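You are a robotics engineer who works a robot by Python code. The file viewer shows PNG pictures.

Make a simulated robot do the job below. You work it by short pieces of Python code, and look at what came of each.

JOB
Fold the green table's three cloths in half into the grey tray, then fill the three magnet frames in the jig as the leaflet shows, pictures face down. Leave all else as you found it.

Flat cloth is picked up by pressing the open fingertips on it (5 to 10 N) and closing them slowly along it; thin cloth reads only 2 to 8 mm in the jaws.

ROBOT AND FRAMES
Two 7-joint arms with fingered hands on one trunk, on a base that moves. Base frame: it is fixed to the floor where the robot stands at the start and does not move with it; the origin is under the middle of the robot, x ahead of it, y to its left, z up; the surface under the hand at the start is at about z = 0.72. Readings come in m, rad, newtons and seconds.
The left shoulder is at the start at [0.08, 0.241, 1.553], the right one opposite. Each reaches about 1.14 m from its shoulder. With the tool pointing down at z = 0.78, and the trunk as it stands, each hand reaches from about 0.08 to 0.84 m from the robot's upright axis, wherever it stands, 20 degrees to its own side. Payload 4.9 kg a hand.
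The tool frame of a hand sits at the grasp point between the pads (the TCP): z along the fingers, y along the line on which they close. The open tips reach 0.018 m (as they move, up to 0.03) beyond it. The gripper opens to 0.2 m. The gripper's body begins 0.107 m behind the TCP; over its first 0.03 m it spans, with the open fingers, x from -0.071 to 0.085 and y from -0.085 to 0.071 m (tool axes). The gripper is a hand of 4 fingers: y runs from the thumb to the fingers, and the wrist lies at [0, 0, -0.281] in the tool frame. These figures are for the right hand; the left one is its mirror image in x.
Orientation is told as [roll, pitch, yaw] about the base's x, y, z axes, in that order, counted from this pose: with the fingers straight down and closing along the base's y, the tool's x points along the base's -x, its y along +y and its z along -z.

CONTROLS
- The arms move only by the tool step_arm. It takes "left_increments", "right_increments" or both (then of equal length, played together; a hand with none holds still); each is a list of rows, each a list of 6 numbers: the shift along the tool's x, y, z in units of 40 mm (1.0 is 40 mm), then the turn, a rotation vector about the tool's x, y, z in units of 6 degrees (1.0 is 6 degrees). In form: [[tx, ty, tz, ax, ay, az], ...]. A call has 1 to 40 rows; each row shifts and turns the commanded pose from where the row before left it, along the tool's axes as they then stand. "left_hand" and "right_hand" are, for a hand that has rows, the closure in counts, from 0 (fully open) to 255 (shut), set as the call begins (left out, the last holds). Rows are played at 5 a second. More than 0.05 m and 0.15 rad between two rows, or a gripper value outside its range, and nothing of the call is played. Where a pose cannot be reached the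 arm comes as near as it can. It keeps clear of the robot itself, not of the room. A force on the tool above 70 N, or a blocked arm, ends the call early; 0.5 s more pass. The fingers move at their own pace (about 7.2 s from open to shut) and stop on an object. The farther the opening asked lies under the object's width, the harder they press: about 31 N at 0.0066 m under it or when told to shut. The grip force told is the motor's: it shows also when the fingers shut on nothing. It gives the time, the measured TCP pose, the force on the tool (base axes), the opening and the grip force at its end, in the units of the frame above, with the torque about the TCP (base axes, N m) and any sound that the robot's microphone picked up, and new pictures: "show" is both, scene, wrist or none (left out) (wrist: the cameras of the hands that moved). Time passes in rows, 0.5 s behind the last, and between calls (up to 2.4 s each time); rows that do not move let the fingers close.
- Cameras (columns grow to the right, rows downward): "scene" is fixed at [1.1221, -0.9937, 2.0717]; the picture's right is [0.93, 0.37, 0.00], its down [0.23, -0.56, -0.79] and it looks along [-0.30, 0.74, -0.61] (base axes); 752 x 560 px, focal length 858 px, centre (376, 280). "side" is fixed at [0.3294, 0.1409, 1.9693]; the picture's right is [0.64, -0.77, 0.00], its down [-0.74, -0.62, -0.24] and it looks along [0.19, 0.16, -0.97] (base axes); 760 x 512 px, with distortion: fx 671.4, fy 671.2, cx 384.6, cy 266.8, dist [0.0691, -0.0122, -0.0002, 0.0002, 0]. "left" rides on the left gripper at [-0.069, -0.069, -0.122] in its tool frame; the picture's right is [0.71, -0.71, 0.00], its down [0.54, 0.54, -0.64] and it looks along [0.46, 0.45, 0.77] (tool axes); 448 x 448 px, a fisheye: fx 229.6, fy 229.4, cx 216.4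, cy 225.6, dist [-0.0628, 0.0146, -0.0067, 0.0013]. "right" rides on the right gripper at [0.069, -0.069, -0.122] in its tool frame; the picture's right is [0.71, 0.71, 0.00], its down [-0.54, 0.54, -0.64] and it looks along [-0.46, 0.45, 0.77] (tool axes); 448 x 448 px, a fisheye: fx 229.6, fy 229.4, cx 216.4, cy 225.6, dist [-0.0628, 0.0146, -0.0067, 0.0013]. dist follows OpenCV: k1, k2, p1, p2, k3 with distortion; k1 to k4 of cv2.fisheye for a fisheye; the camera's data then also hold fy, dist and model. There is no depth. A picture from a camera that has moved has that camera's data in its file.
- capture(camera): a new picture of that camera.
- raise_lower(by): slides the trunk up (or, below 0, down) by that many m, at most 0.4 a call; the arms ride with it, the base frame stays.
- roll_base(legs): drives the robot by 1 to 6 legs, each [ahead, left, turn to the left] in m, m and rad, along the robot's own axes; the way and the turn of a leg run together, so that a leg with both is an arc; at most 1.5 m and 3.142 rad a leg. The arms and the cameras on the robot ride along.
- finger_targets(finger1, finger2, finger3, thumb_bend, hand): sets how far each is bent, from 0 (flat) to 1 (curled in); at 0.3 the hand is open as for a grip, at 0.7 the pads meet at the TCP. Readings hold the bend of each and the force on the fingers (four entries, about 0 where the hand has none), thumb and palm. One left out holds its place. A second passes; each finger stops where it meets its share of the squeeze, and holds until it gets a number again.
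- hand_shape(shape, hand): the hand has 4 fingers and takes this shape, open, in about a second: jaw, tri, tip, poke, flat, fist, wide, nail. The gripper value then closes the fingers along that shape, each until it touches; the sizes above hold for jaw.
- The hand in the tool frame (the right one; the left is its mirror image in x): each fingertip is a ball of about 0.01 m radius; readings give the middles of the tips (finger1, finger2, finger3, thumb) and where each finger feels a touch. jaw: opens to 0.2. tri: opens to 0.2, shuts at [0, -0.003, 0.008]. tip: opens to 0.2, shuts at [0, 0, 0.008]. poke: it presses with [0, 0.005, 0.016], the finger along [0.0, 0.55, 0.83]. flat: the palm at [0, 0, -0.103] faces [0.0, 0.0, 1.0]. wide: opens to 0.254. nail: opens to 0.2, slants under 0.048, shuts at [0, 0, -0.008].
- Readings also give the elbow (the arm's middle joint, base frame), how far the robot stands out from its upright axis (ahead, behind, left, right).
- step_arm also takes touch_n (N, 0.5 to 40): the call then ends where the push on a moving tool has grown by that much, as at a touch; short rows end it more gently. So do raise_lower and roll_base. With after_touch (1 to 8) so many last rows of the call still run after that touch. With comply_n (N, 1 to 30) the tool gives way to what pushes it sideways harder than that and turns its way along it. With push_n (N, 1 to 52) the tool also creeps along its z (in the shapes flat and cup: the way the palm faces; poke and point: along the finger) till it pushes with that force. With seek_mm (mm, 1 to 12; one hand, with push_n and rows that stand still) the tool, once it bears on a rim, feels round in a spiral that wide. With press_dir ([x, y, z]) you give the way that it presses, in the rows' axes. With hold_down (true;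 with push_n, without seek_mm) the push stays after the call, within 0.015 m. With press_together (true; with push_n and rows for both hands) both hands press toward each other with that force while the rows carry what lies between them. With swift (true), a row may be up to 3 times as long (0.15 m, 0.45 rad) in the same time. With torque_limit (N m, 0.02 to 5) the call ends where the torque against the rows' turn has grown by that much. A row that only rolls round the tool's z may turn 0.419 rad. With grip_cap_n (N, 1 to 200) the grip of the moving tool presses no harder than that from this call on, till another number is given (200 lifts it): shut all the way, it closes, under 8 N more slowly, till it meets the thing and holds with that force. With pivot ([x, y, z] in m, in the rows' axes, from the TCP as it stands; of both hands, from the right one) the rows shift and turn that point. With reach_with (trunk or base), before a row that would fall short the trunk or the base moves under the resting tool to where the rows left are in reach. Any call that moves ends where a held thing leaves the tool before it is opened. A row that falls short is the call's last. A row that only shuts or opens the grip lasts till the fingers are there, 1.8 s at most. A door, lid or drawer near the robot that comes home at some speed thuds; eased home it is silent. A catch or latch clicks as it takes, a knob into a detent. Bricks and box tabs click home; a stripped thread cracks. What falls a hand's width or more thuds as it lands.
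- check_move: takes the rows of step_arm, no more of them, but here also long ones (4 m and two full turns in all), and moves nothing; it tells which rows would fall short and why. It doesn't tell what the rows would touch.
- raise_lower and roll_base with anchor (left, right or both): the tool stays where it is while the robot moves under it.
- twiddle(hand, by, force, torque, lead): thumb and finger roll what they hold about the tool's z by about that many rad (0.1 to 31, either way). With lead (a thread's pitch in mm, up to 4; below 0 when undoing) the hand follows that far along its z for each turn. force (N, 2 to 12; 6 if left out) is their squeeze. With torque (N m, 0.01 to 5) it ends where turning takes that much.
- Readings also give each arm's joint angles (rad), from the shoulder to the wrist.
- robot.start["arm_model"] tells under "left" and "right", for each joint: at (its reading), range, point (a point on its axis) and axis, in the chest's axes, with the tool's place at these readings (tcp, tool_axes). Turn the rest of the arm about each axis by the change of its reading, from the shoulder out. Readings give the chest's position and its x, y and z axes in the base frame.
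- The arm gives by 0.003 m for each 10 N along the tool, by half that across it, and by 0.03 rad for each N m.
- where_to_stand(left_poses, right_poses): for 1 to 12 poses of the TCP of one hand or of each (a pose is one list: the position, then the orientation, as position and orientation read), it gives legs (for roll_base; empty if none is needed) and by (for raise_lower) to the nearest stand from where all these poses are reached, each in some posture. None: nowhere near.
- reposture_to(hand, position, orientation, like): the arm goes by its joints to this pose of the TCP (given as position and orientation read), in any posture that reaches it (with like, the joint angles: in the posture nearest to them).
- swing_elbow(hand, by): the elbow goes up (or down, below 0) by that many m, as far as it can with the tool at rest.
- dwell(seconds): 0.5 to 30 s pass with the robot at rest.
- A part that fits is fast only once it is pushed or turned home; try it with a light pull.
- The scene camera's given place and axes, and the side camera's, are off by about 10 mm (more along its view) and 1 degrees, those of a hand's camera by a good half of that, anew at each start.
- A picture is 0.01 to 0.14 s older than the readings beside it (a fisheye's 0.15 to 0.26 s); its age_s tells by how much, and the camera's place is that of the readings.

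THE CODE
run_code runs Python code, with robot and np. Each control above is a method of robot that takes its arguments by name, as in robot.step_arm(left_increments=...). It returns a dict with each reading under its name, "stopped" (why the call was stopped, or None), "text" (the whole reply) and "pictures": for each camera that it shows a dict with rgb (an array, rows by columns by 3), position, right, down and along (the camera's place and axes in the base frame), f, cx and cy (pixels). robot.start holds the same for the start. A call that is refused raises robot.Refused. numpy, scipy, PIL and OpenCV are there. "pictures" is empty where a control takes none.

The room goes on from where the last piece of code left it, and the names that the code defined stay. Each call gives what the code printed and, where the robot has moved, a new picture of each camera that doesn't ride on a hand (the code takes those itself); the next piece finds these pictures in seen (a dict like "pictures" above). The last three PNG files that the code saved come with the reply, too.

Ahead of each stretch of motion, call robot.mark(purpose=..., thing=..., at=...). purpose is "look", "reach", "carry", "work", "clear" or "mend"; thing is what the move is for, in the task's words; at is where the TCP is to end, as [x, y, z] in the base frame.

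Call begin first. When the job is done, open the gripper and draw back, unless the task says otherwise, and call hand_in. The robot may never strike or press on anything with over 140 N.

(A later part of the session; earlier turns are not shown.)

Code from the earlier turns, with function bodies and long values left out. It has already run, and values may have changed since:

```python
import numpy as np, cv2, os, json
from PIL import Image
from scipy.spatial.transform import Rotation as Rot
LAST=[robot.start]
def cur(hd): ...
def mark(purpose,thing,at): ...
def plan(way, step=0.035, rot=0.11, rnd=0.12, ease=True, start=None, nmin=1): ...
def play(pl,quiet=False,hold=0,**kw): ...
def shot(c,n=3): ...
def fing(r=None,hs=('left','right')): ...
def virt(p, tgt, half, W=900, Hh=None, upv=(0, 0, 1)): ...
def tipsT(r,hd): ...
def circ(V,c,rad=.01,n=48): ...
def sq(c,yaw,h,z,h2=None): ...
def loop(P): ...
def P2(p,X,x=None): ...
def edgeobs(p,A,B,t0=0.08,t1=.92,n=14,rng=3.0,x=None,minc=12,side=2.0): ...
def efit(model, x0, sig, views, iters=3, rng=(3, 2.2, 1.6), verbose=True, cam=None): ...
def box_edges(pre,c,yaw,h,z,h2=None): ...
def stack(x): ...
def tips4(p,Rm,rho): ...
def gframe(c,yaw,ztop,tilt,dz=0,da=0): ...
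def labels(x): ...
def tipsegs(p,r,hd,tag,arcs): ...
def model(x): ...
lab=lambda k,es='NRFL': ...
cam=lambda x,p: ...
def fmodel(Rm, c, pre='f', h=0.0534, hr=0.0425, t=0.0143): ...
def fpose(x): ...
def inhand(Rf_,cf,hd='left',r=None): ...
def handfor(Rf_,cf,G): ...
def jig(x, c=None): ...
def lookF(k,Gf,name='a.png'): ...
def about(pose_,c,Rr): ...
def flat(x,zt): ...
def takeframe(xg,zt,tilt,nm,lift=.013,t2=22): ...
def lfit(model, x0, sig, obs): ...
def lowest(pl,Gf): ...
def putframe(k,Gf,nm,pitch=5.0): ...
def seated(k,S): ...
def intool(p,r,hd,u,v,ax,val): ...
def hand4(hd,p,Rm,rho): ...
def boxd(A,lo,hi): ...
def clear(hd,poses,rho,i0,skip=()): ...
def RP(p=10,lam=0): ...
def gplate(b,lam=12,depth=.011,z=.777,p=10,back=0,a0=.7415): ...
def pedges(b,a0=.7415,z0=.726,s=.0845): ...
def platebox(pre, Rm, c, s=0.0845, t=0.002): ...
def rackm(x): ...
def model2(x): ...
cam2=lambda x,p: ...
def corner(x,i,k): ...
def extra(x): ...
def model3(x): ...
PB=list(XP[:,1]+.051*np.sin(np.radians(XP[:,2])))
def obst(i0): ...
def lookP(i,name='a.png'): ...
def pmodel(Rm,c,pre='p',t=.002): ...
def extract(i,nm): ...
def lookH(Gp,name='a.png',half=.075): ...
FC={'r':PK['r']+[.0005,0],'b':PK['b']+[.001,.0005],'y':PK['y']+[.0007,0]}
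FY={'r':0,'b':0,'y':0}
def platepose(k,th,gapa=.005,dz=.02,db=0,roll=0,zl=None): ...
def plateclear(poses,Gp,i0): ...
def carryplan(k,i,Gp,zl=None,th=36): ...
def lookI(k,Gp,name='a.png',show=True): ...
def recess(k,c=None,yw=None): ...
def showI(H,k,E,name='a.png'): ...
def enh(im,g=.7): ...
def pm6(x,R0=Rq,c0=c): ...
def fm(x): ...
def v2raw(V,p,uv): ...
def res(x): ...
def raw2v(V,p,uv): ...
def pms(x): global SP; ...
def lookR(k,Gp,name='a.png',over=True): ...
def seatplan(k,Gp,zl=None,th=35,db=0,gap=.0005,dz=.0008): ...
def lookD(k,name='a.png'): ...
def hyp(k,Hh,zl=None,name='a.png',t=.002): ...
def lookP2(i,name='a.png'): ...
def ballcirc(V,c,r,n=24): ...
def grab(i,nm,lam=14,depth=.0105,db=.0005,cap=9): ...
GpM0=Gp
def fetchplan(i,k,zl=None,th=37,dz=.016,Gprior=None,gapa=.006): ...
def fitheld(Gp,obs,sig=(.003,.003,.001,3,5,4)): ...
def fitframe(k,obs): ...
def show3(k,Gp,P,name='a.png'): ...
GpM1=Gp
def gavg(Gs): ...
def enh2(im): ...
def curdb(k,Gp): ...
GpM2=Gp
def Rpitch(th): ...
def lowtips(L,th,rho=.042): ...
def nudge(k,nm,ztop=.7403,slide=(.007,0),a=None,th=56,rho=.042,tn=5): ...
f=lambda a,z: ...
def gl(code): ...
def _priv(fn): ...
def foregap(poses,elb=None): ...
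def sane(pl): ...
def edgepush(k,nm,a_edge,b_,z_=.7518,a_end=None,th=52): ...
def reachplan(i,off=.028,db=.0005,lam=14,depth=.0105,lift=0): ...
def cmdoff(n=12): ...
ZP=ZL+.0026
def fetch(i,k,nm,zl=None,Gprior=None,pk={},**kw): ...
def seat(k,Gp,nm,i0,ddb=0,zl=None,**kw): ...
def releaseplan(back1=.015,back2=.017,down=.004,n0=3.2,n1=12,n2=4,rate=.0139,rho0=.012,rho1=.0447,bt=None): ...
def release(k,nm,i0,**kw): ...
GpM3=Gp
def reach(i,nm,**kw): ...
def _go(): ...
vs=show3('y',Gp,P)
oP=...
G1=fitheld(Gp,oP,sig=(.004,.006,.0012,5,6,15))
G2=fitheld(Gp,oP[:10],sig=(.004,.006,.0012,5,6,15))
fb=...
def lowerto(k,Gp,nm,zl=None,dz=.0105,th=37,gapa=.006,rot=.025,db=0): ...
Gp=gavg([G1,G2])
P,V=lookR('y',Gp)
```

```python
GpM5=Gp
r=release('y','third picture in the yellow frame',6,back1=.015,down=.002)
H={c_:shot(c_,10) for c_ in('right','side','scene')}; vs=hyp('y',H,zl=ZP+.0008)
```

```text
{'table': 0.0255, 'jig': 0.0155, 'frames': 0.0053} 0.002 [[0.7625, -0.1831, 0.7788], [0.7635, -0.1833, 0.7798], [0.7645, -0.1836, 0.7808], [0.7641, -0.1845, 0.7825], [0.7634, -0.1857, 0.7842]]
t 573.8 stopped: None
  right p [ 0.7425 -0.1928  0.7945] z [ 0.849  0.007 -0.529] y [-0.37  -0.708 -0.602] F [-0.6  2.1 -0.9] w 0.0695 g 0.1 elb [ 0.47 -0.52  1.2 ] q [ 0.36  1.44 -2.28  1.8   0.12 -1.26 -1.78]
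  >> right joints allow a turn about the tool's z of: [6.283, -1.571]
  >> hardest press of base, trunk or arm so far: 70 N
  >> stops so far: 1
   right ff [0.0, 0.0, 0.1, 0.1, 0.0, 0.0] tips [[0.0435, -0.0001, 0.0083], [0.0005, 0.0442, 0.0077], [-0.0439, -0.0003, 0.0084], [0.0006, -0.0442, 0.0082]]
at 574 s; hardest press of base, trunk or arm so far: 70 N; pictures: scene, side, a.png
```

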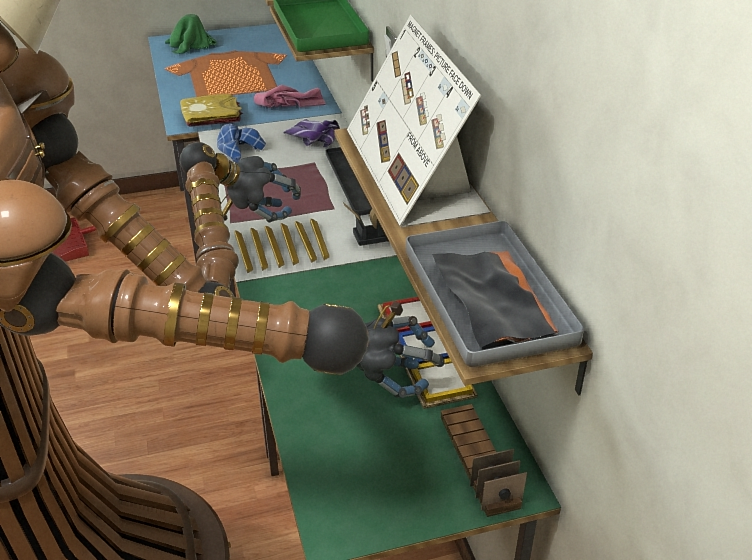

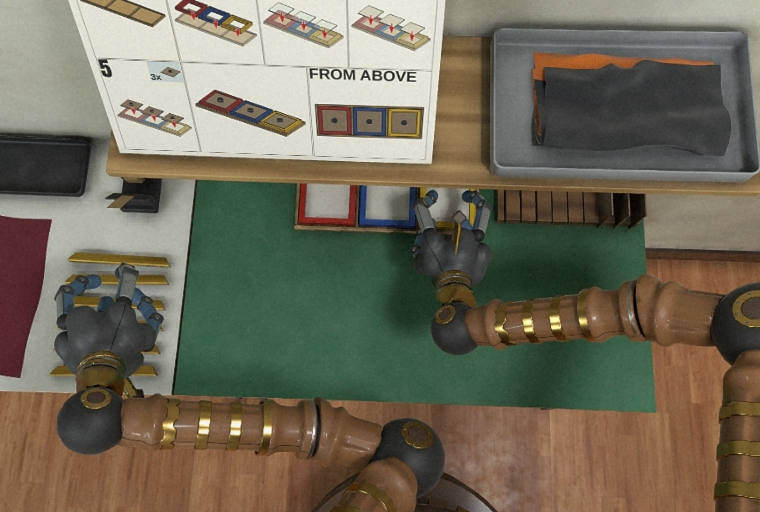

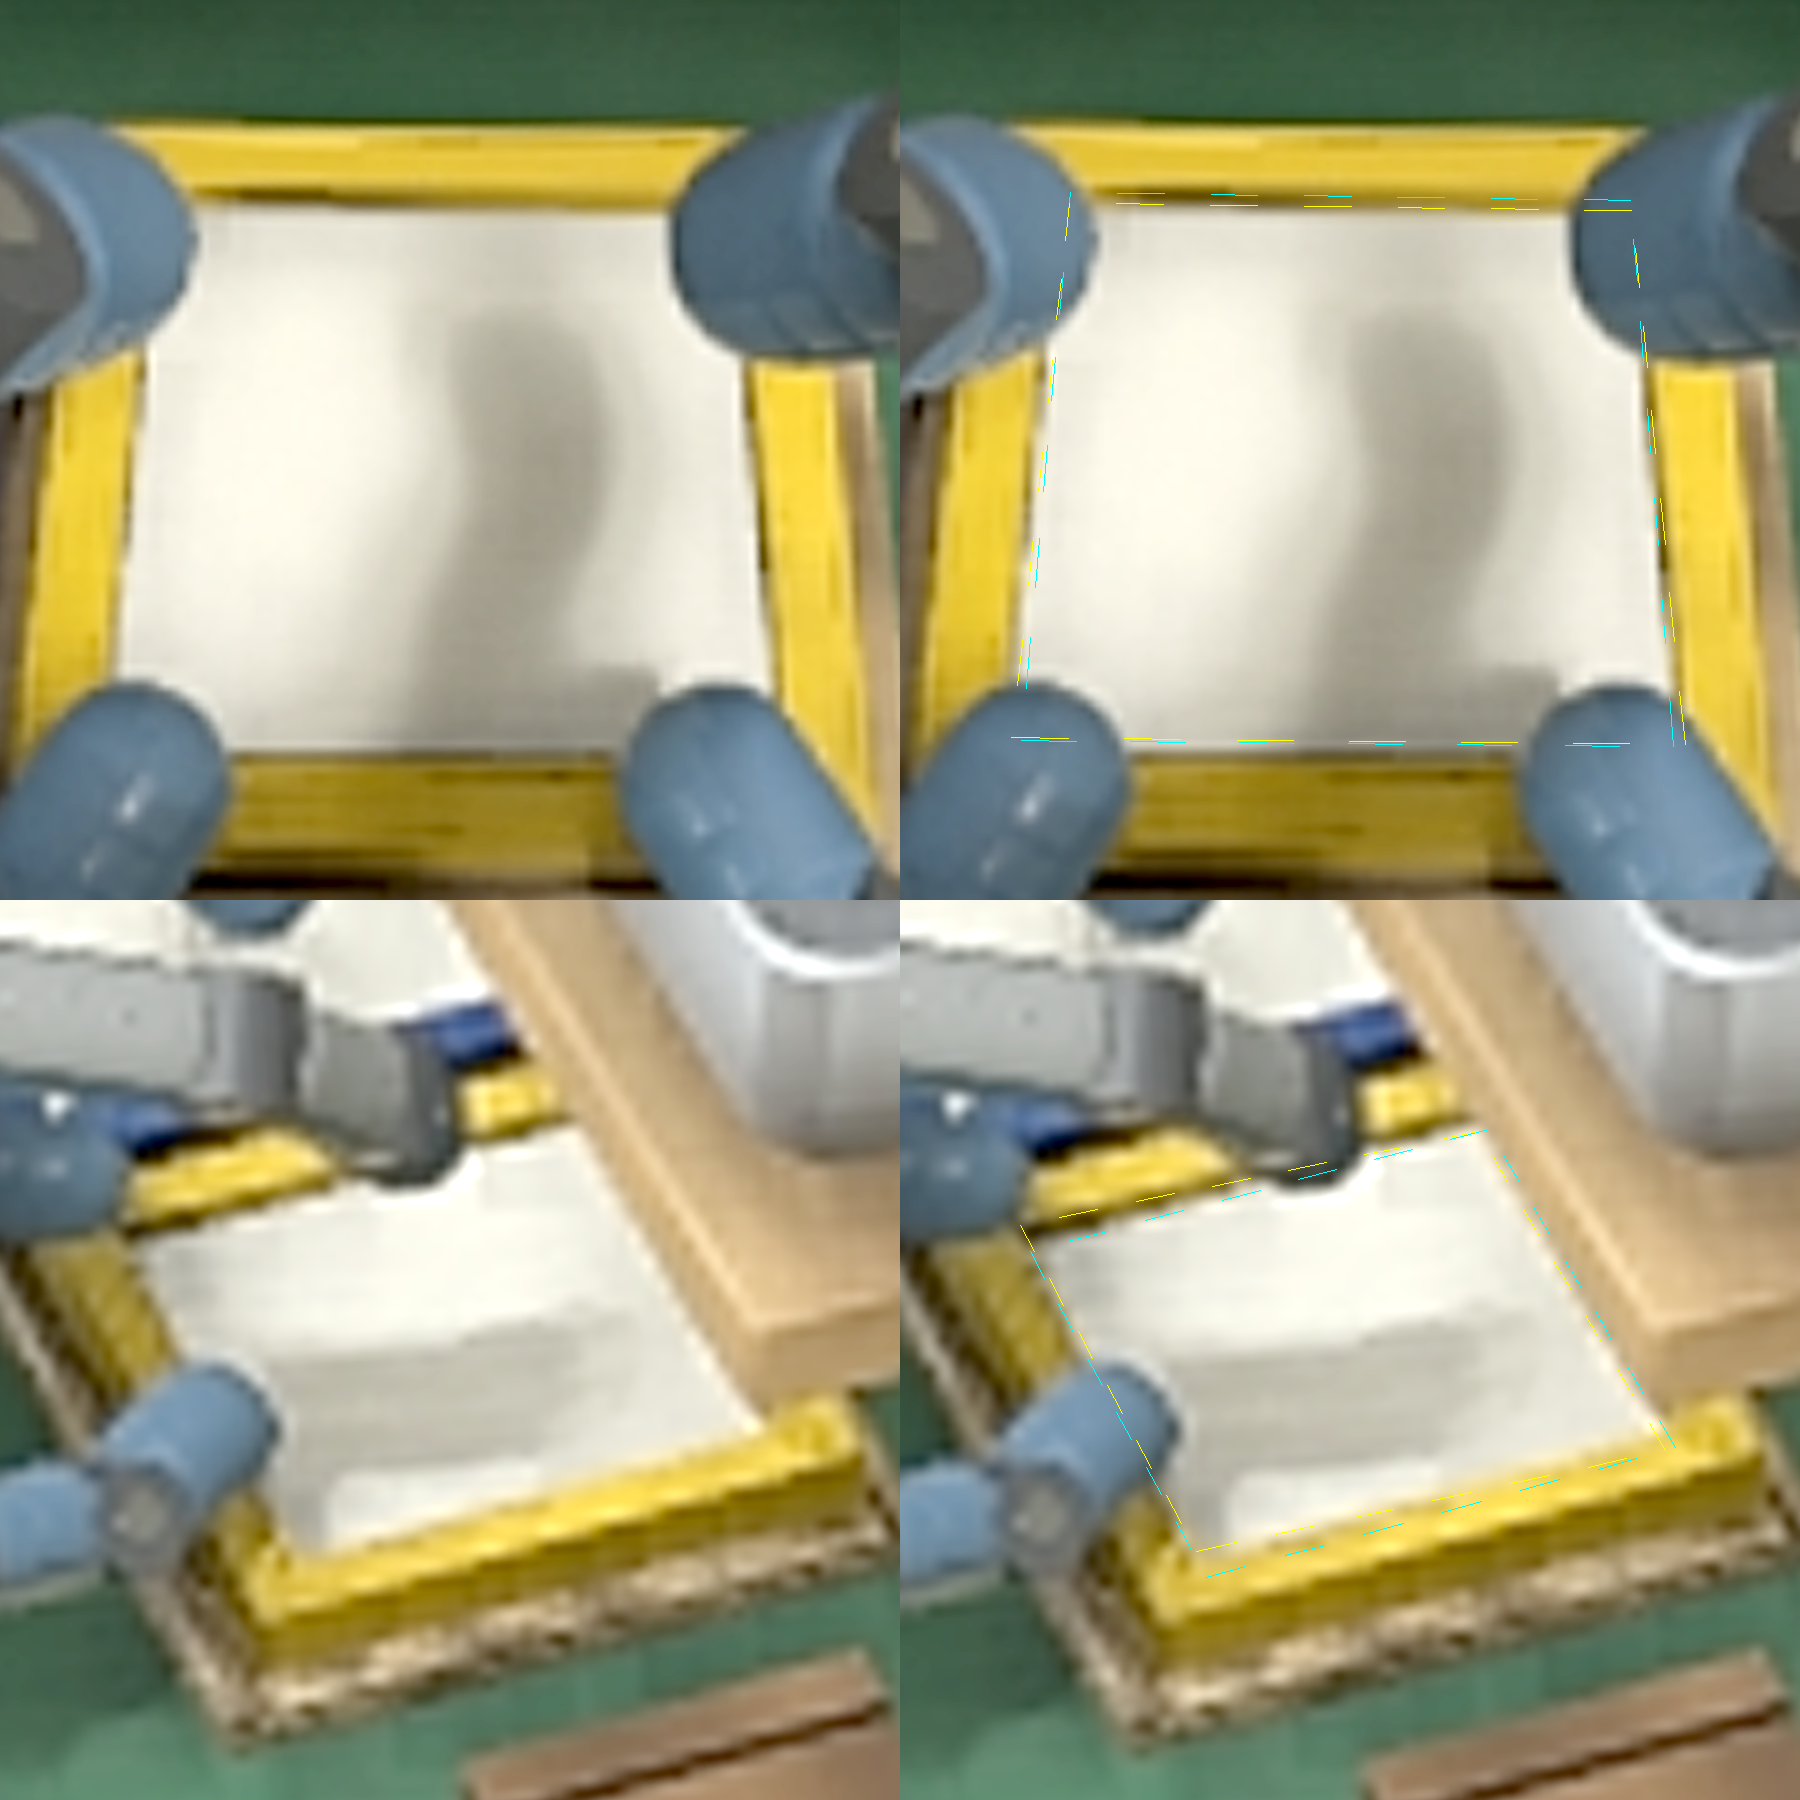

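```python
S={c_:shot(c_,16) for c_ in('side','scene')}
a_=cv2.resize(S['side']['rgb'][0:170,60:450],None,fx=4.4,fy=4.4,interpolation=cv2.INTER_CUBIC)
src=np.float32([[410,14],[481,93],[402,225],[347,132]]); dst=np.float32([[0,0],[1716,0],[1716,950],[0,950]])
b_=cv2.warpPerspective(S['scene']['rgb'],cv2.getPerspectiveTransform(src,dst),(1716,950),flags=cv2.INTER_CUBIC)
Image.fromarray(np.vstack([a_[:,:1716],b_])).save('a.png')
```

```text
at 574 s; hardest press of base, trunk or arm so far: 70 N; pictures: a.png
```

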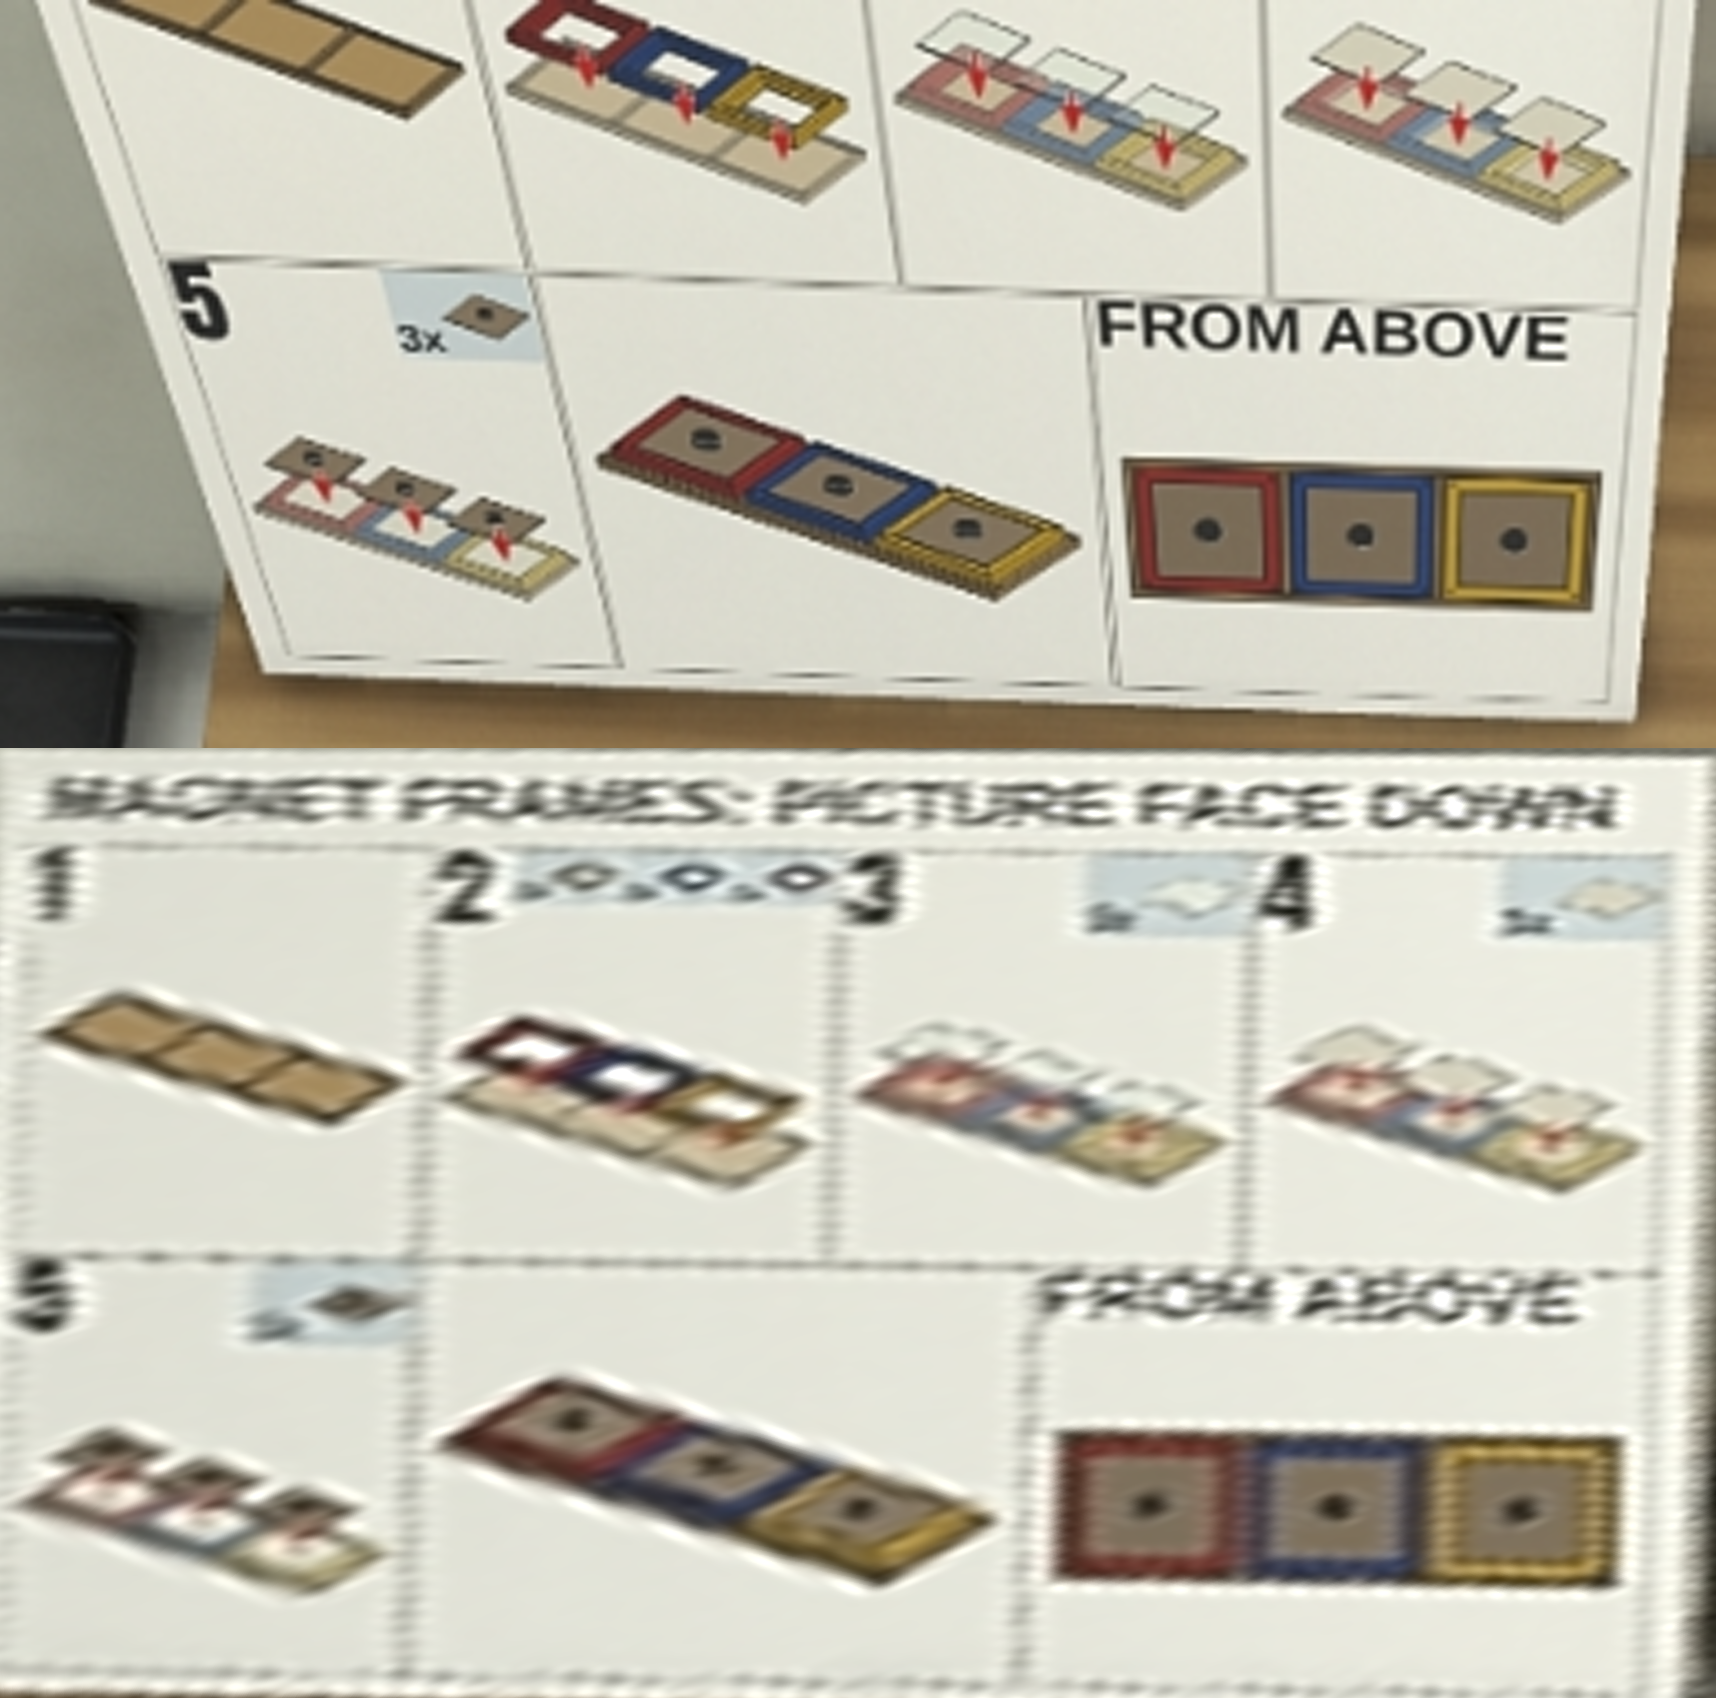

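```python
PB[7]=-.512; PB[8]=-.5414
H,V,V2=reach(6,'first back with magnet',db=0)
```

```text
16 {'table': 0.0113, 'jig': 0.021, 'frames': 0.0108, 'rack': 0.022, 'p6': 0.0065, 'p7': 0.0123} 0.144 0.0011 [ 0.7474 -0.4811  0.7784]
t 577.9 stopped: None
  right p [ 0.719  -0.4819  0.7805] z [ 0.954 -0.242 -0.176] y [ 0.054  0.718 -0.694] F [-2.1  2.2 -1.8] w 0.0207 g 0.0 elb [ 0.22 -0.71  1.02] q [ 1.15  0.99 -2.24  1.78 -0.74 -1.2  -0.42]
  >> right joints allow a turn about the tool's z of: [4.189, -2.967]
  >> hardest press of base, trunk or arm so far: 70 N
  >> stops so far: 1
at 578 s; hardest press of base, trunk or arm so far: 70 N; pictures: scene, side, a.png
```

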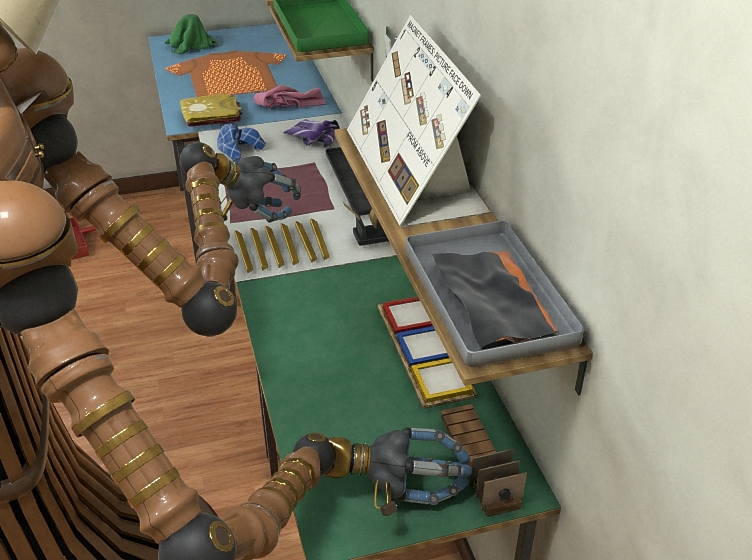

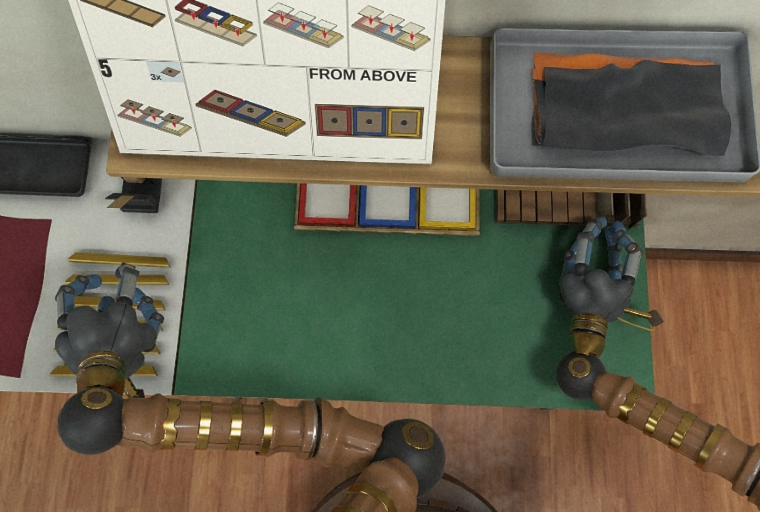

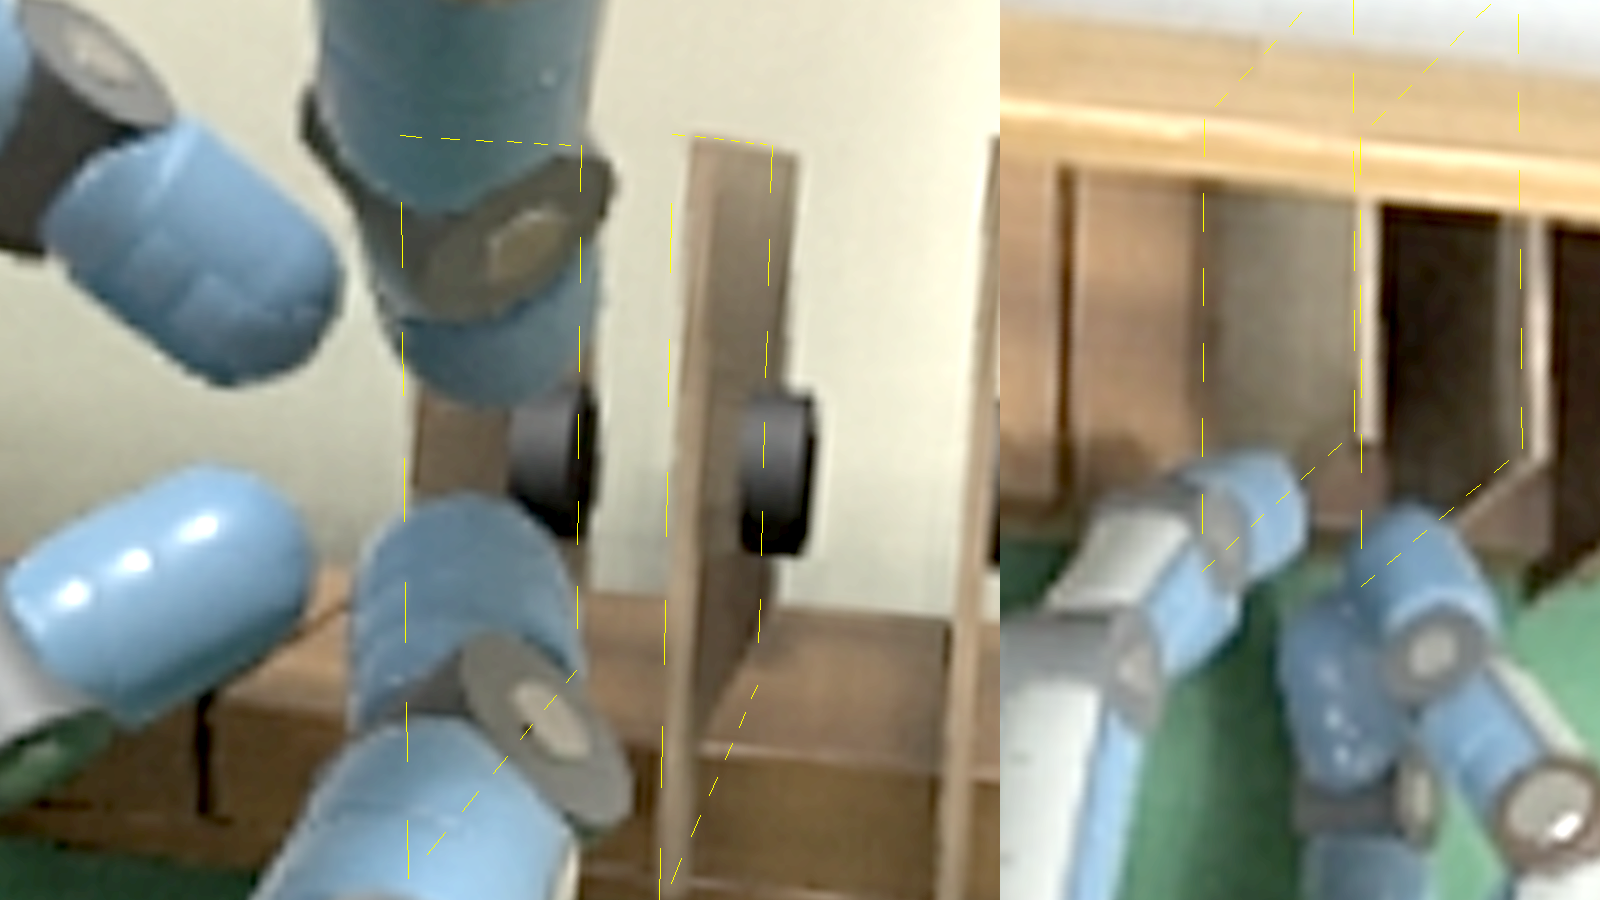

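```python
PB[6]=-.4833; PB[7]=-.5143; PB[8]=-.545; r=grab(6,'first back with magnet',db=-.0003,cap=10); print(r['right_touch'])
```

```text
{'table': 0.0094, 'rack': 0.0105, 'p6': 0.0013, 'p7': 0.0027}
t 579.7 stopped: None
  right p [ 0.7467 -0.4805  0.7783] z [ 0.955 -0.237 -0.177] y [ 0.047  0.713 -0.7  ] F [-0.4  1.1 -2.1] w 0.0207 g 0.0 elb [ 0.24 -0.7   1.02] q [ 1.09  0.99 -2.19  1.71 -0.71 -1.17 -0.41]
  >> right joints allow a turn about the tool's z of: [4.363, -2.967]
  >> hardest press of base, trunk or arm so far: 70 N
  >> stops so far: 1
t 581.4 stopped: None
  right p [ 0.7479 -0.4813  0.7789] z [ 0.956 -0.234 -0.176] y [ 0.046  0.712 -0.7  ] F [ 0.7 -1.3  0.4] w 0.0049 g 9.7 elb [ 0.24 -0.7   1.02] q [ 1.09  1.   -2.19  1.71 -0.71 -1.16 -0.41]
  >> right joints allow a turn about the tool's z of: [4.363, -2.967]
  >> hardest press of base, trunk or arm so far: 70 N
  >> stops so far: 1
   right ff [7.8, 9.6, 11.4, 0.0, 10.9, 0.0] tips [[0.0127, -0.0016, 0.0075], [0.0, 0.0109, 0.0086], [-0.0123, 0.0013, 0.0081], [-0.0002, -0.0116, 0.0078]]
[[ 0.7513 -0.4926  0.7699]
 [ 0.7566 -0.4755  0.7698]
 [ 0.7592 -0.4741  0.7851]
 [ 0.7549 -0.4912  0.7858]]
[[0.0079, 0.0009, 0.0057], [0.0001, 0.0059, 0.01], [-0.0092, -0.0006, 0.0123], [-0.0023, -0.0065, 0.0067]]
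at 581 s; hardest press of base, trunk or arm so far: 70 N; pictures: scene, side
```

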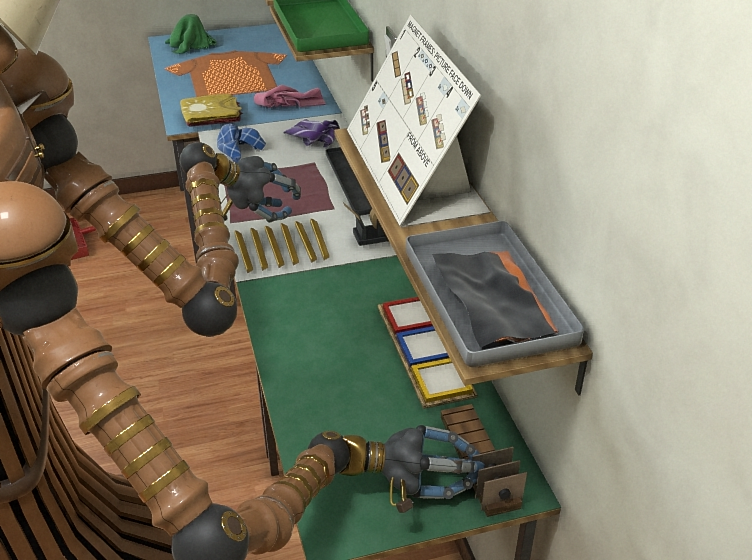

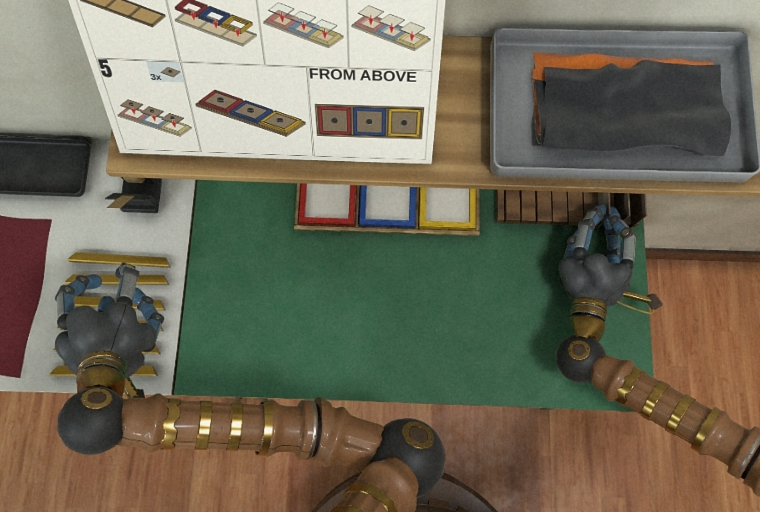

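```python
ZB=.7350
Gp=fetch(6,'r','first back to the red frame, magnet up',Gprior=gavg([GpM0,GpM1,GpM2]),dz=.018)
P=shot('right',12); vs=show3('r',Gp,P)
V=virt(P,np.r_[FC['r']+[.022,0],.742],.062,1800,900,upv=(1,0,0)); Image.fromarray(enh(V['rgb'])).save('b.png')
```

```text
37 {'table': 0.0119, 'frames': 0.029, 'rack': 0.015, 'p7': 0.0068} {'frames': 0.0247, 'rack': 0.0189} {'table': 0.0266, 'jig': 0.0166, 'frames': 0.0064} 0.155 0.0012
t 590.0 stopped: None
  right p [0.7587 0.0456 0.7985] z [ 0.812 -0.153 -0.563] y [-0.51  -0.655 -0.557] F [-1.5  1.9  0.3] w 0.0049 g 7.0 elb [ 0.46 -0.28  1.15] q [-0.18  1.28 -1.96  1.23  0.42 -1.41 -1.96]
  >> right joints allow a turn about the tool's z of: [4.712, -1.396]
  >> hardest press of base, trunk or arm so far: 70 N
  >> stops so far: 1
   right ff [6.2, 10.2, 13.4, 0.0, 10.2, 0.1] tips [[0.0132, -0.0007, 0.0078], [-0.0012, 0.0106, 0.0083], [-0.0119, 0.0002, 0.0086], [-0.0002, -0.0116, 0.0078]]
at 590 s; hardest press of base, trunk or arm so far: 70 N; pictures: scene, side, a.png, b.png
```

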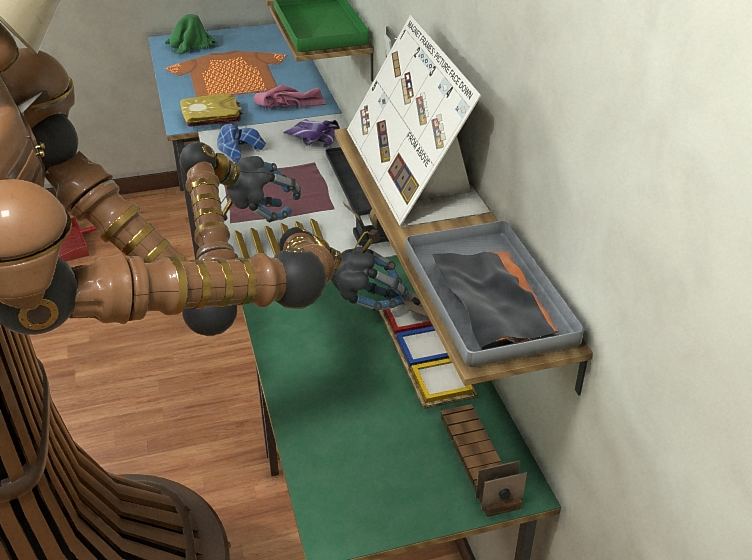

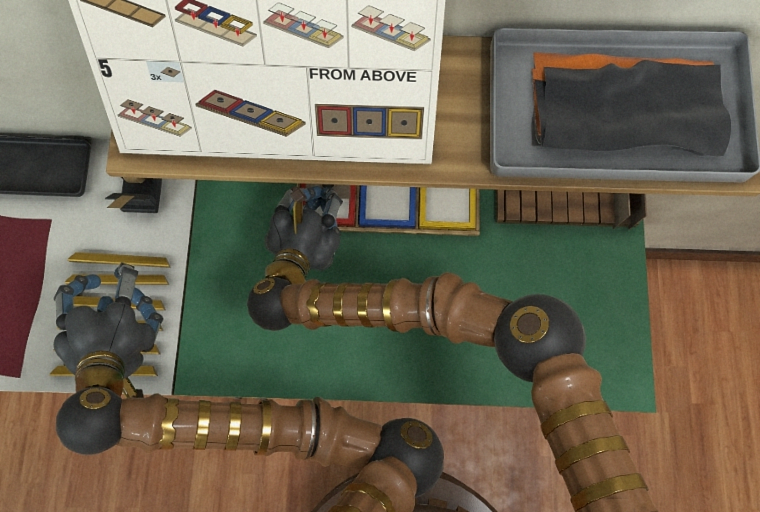

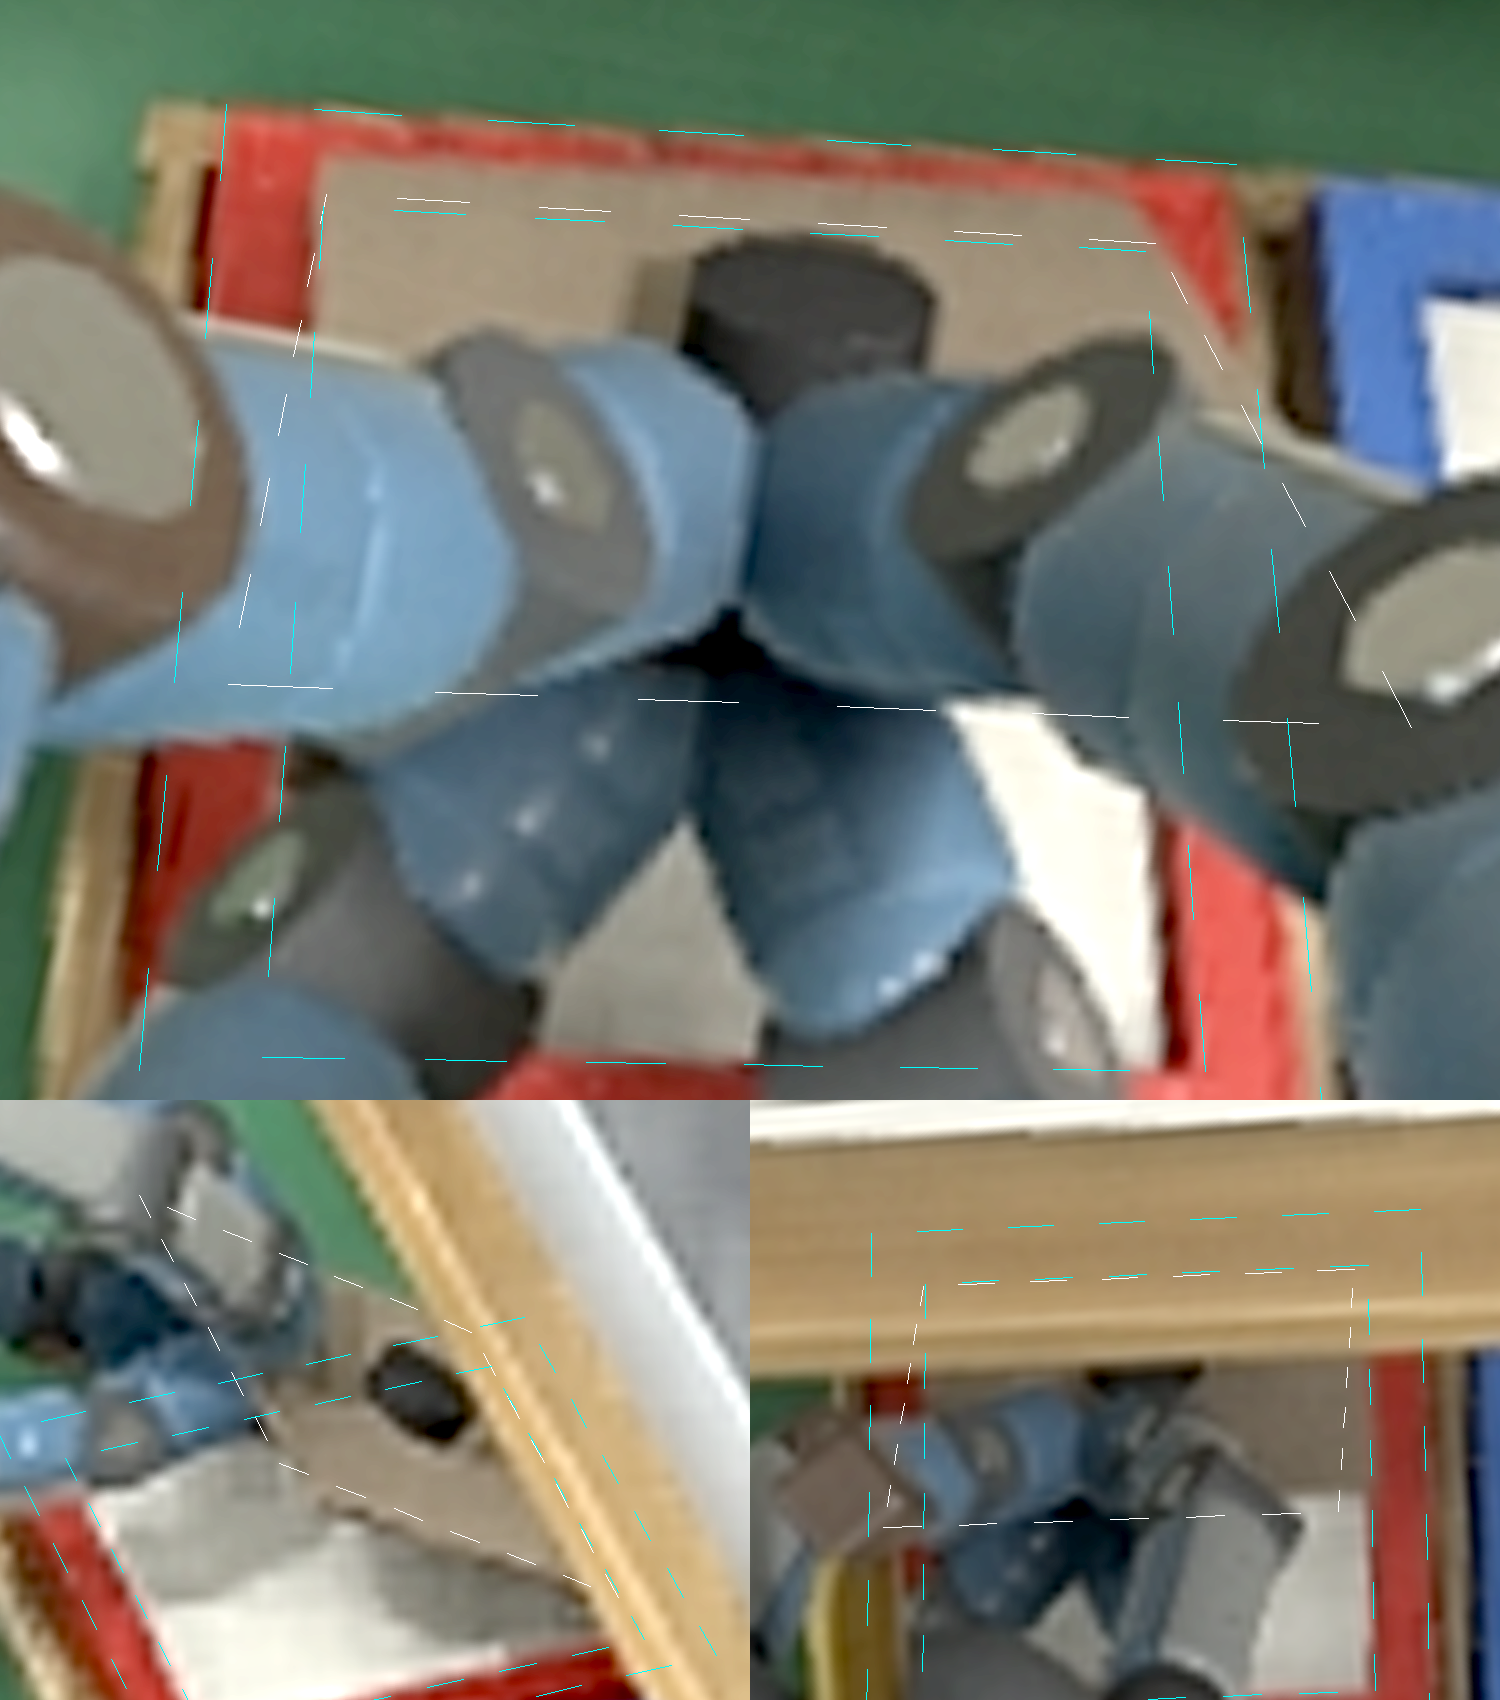

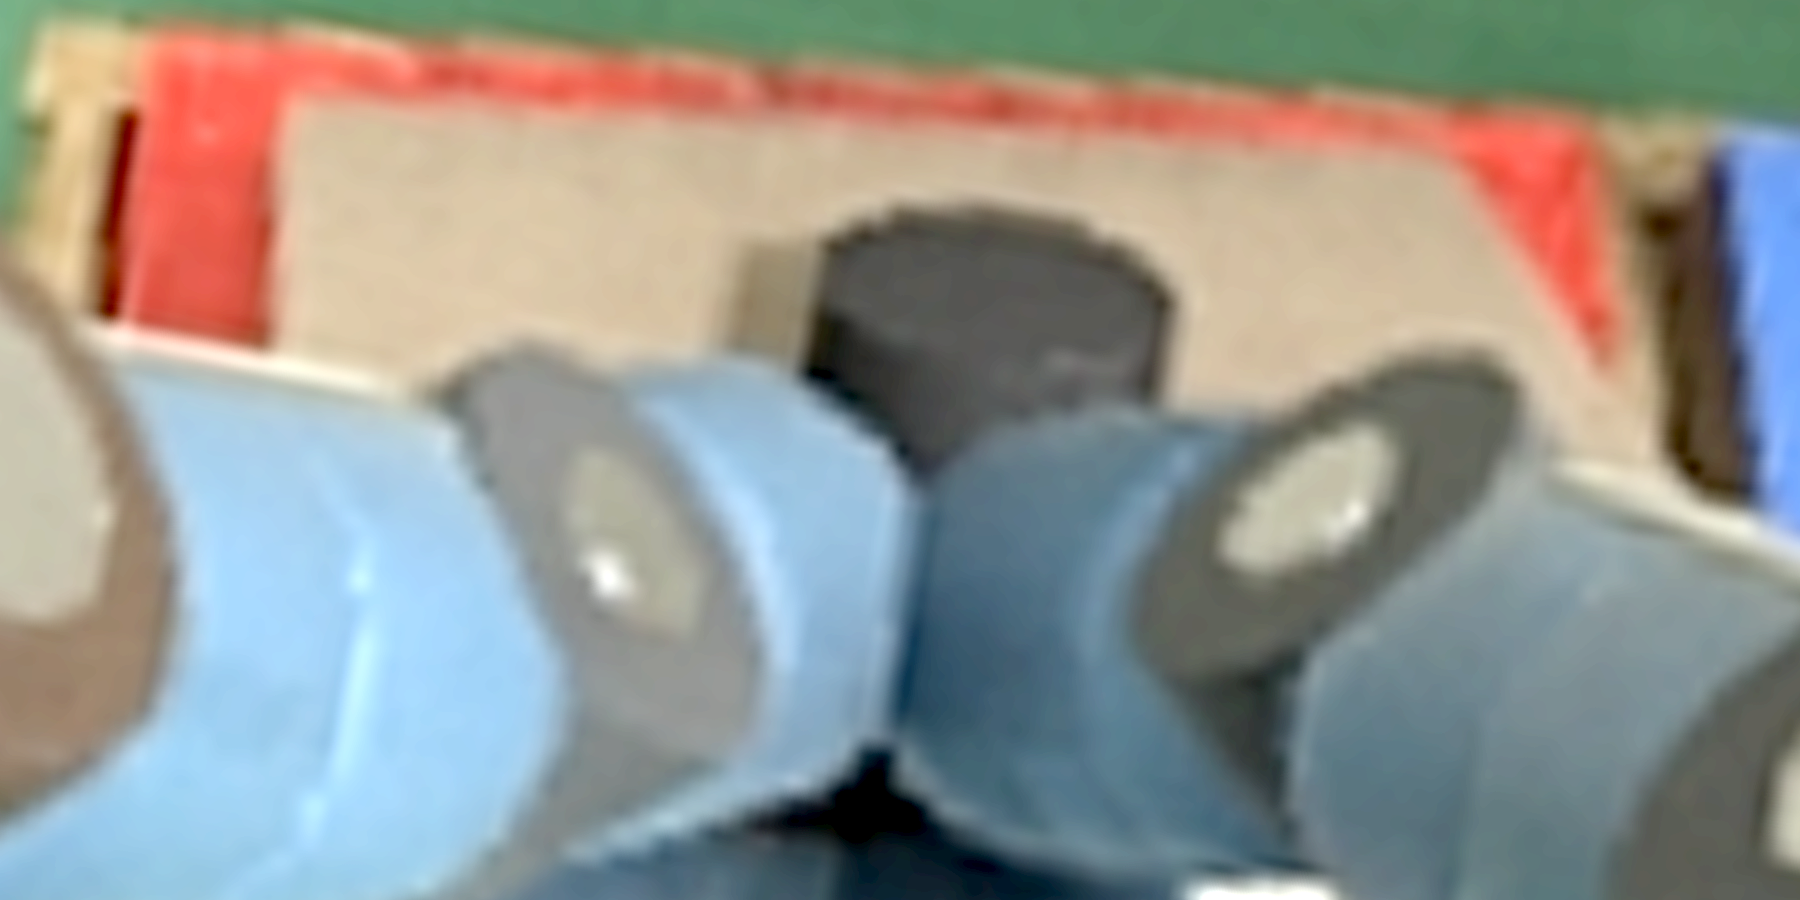

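```python
oP=[(V,'ptF',300,97),(V,'ptF',850,122),(V,'ptF',1440,150),(V,'ptL',280,120),(V,'ptL',270,330),(V,'ptR',1460,170),(V,'ptR',1600,370),
 (vs[1],'pbR',340,418),(vs[1],'pbR',580,507),(vs[1],'pmN',285,355),(vs[1],'pmN',315,400),(vs[1],'ptL',335,185),(vs[1],'ptL',400,207),(vs[2],'ptR',628,265),(vs[2],'ptR',625,385),(vs[2],'pmN',600,392),(vs[2],'pmN',540,395)]
G1=fitheld(Gp,oP,sig=(.006,.006,.0012,4,6,8))
G2=fitheld(Gp,oP[:7]+[(vs[0],'pbN',700,668)],sig=(.006,.006,.0012,4,6,8))
fb=fitframe('r',[(V,'ftF',200,30),(V,'ftF',1500,110),(V,'ftL',143,50),(V,'ftL',120,300),(V,'ftR',1595,135),(V,'ftR',1620,330),(vs[0],'fsR',1180,900),(vs[0],'fsR',1190,1050),(vs[0],'fsN',1150,1068),(vs[0],'fsN',600,1052),(vs[0],'ftR',1293,1000),(vs[0],'ftL',132,950)])
FC['r'],FY['r']=fb; _=show3('r',G1,P)
pp,RR=cur('right'); Rq_,cq_=RR@G1[0],pp+RR@G1[1]; print('tips in plate frame',((tipsT(LAST[0],'right')-cq_)@Rq_).round(4)); print(LAST[0]['right_touch'])
```

```text
res [ 4.  1. -3.  4. 13.  1.  8. -4. 15.  5.  2. -6. -8. 17.  3. -1. -2.]
dx [ 0.0076 -0.0048 -0.0012  0.7882 -2.1859  4.742 ] far [[0.8332, -0.0014, 0.7422], [0.8282, 0.0812, 0.7475]] rpy [ 4.5 34.6  6. ]
res [ 0.  0. -0. -1.  1. -1.  2. -0.]
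dx [ 0.006  -0.0037  0.0012  0.8182 -0.6993  4.0067] far [[0.8319, -0.0013, 0.7438], [0.8279, 0.0814, 0.7486]] rpy [ 4.1 36.1  5.2]
res [-9. -5. -2. -8. -6.  1.  0.  1. -6. -9. -6.  3.]
frame r [0.7867 0.0391] -0.28
tips in plate frame [[-0.0421  0.0027  0.0113]
 [-0.0408  0.0054 -0.0067]
 [-0.037   0.0198 -0.0063]
 [-0.038   0.0194  0.0103]]
[[0.0065, 0.0023, 0.0074], [-0.0004, 0.0055, 0.0082], [-0.0062, -0.0009, 0.0086], [-0.0027, -0.0071, 0.0077]]
at 590 s; hardest press of base, trunk or arm so far: 70 N; pictures: a.png
```

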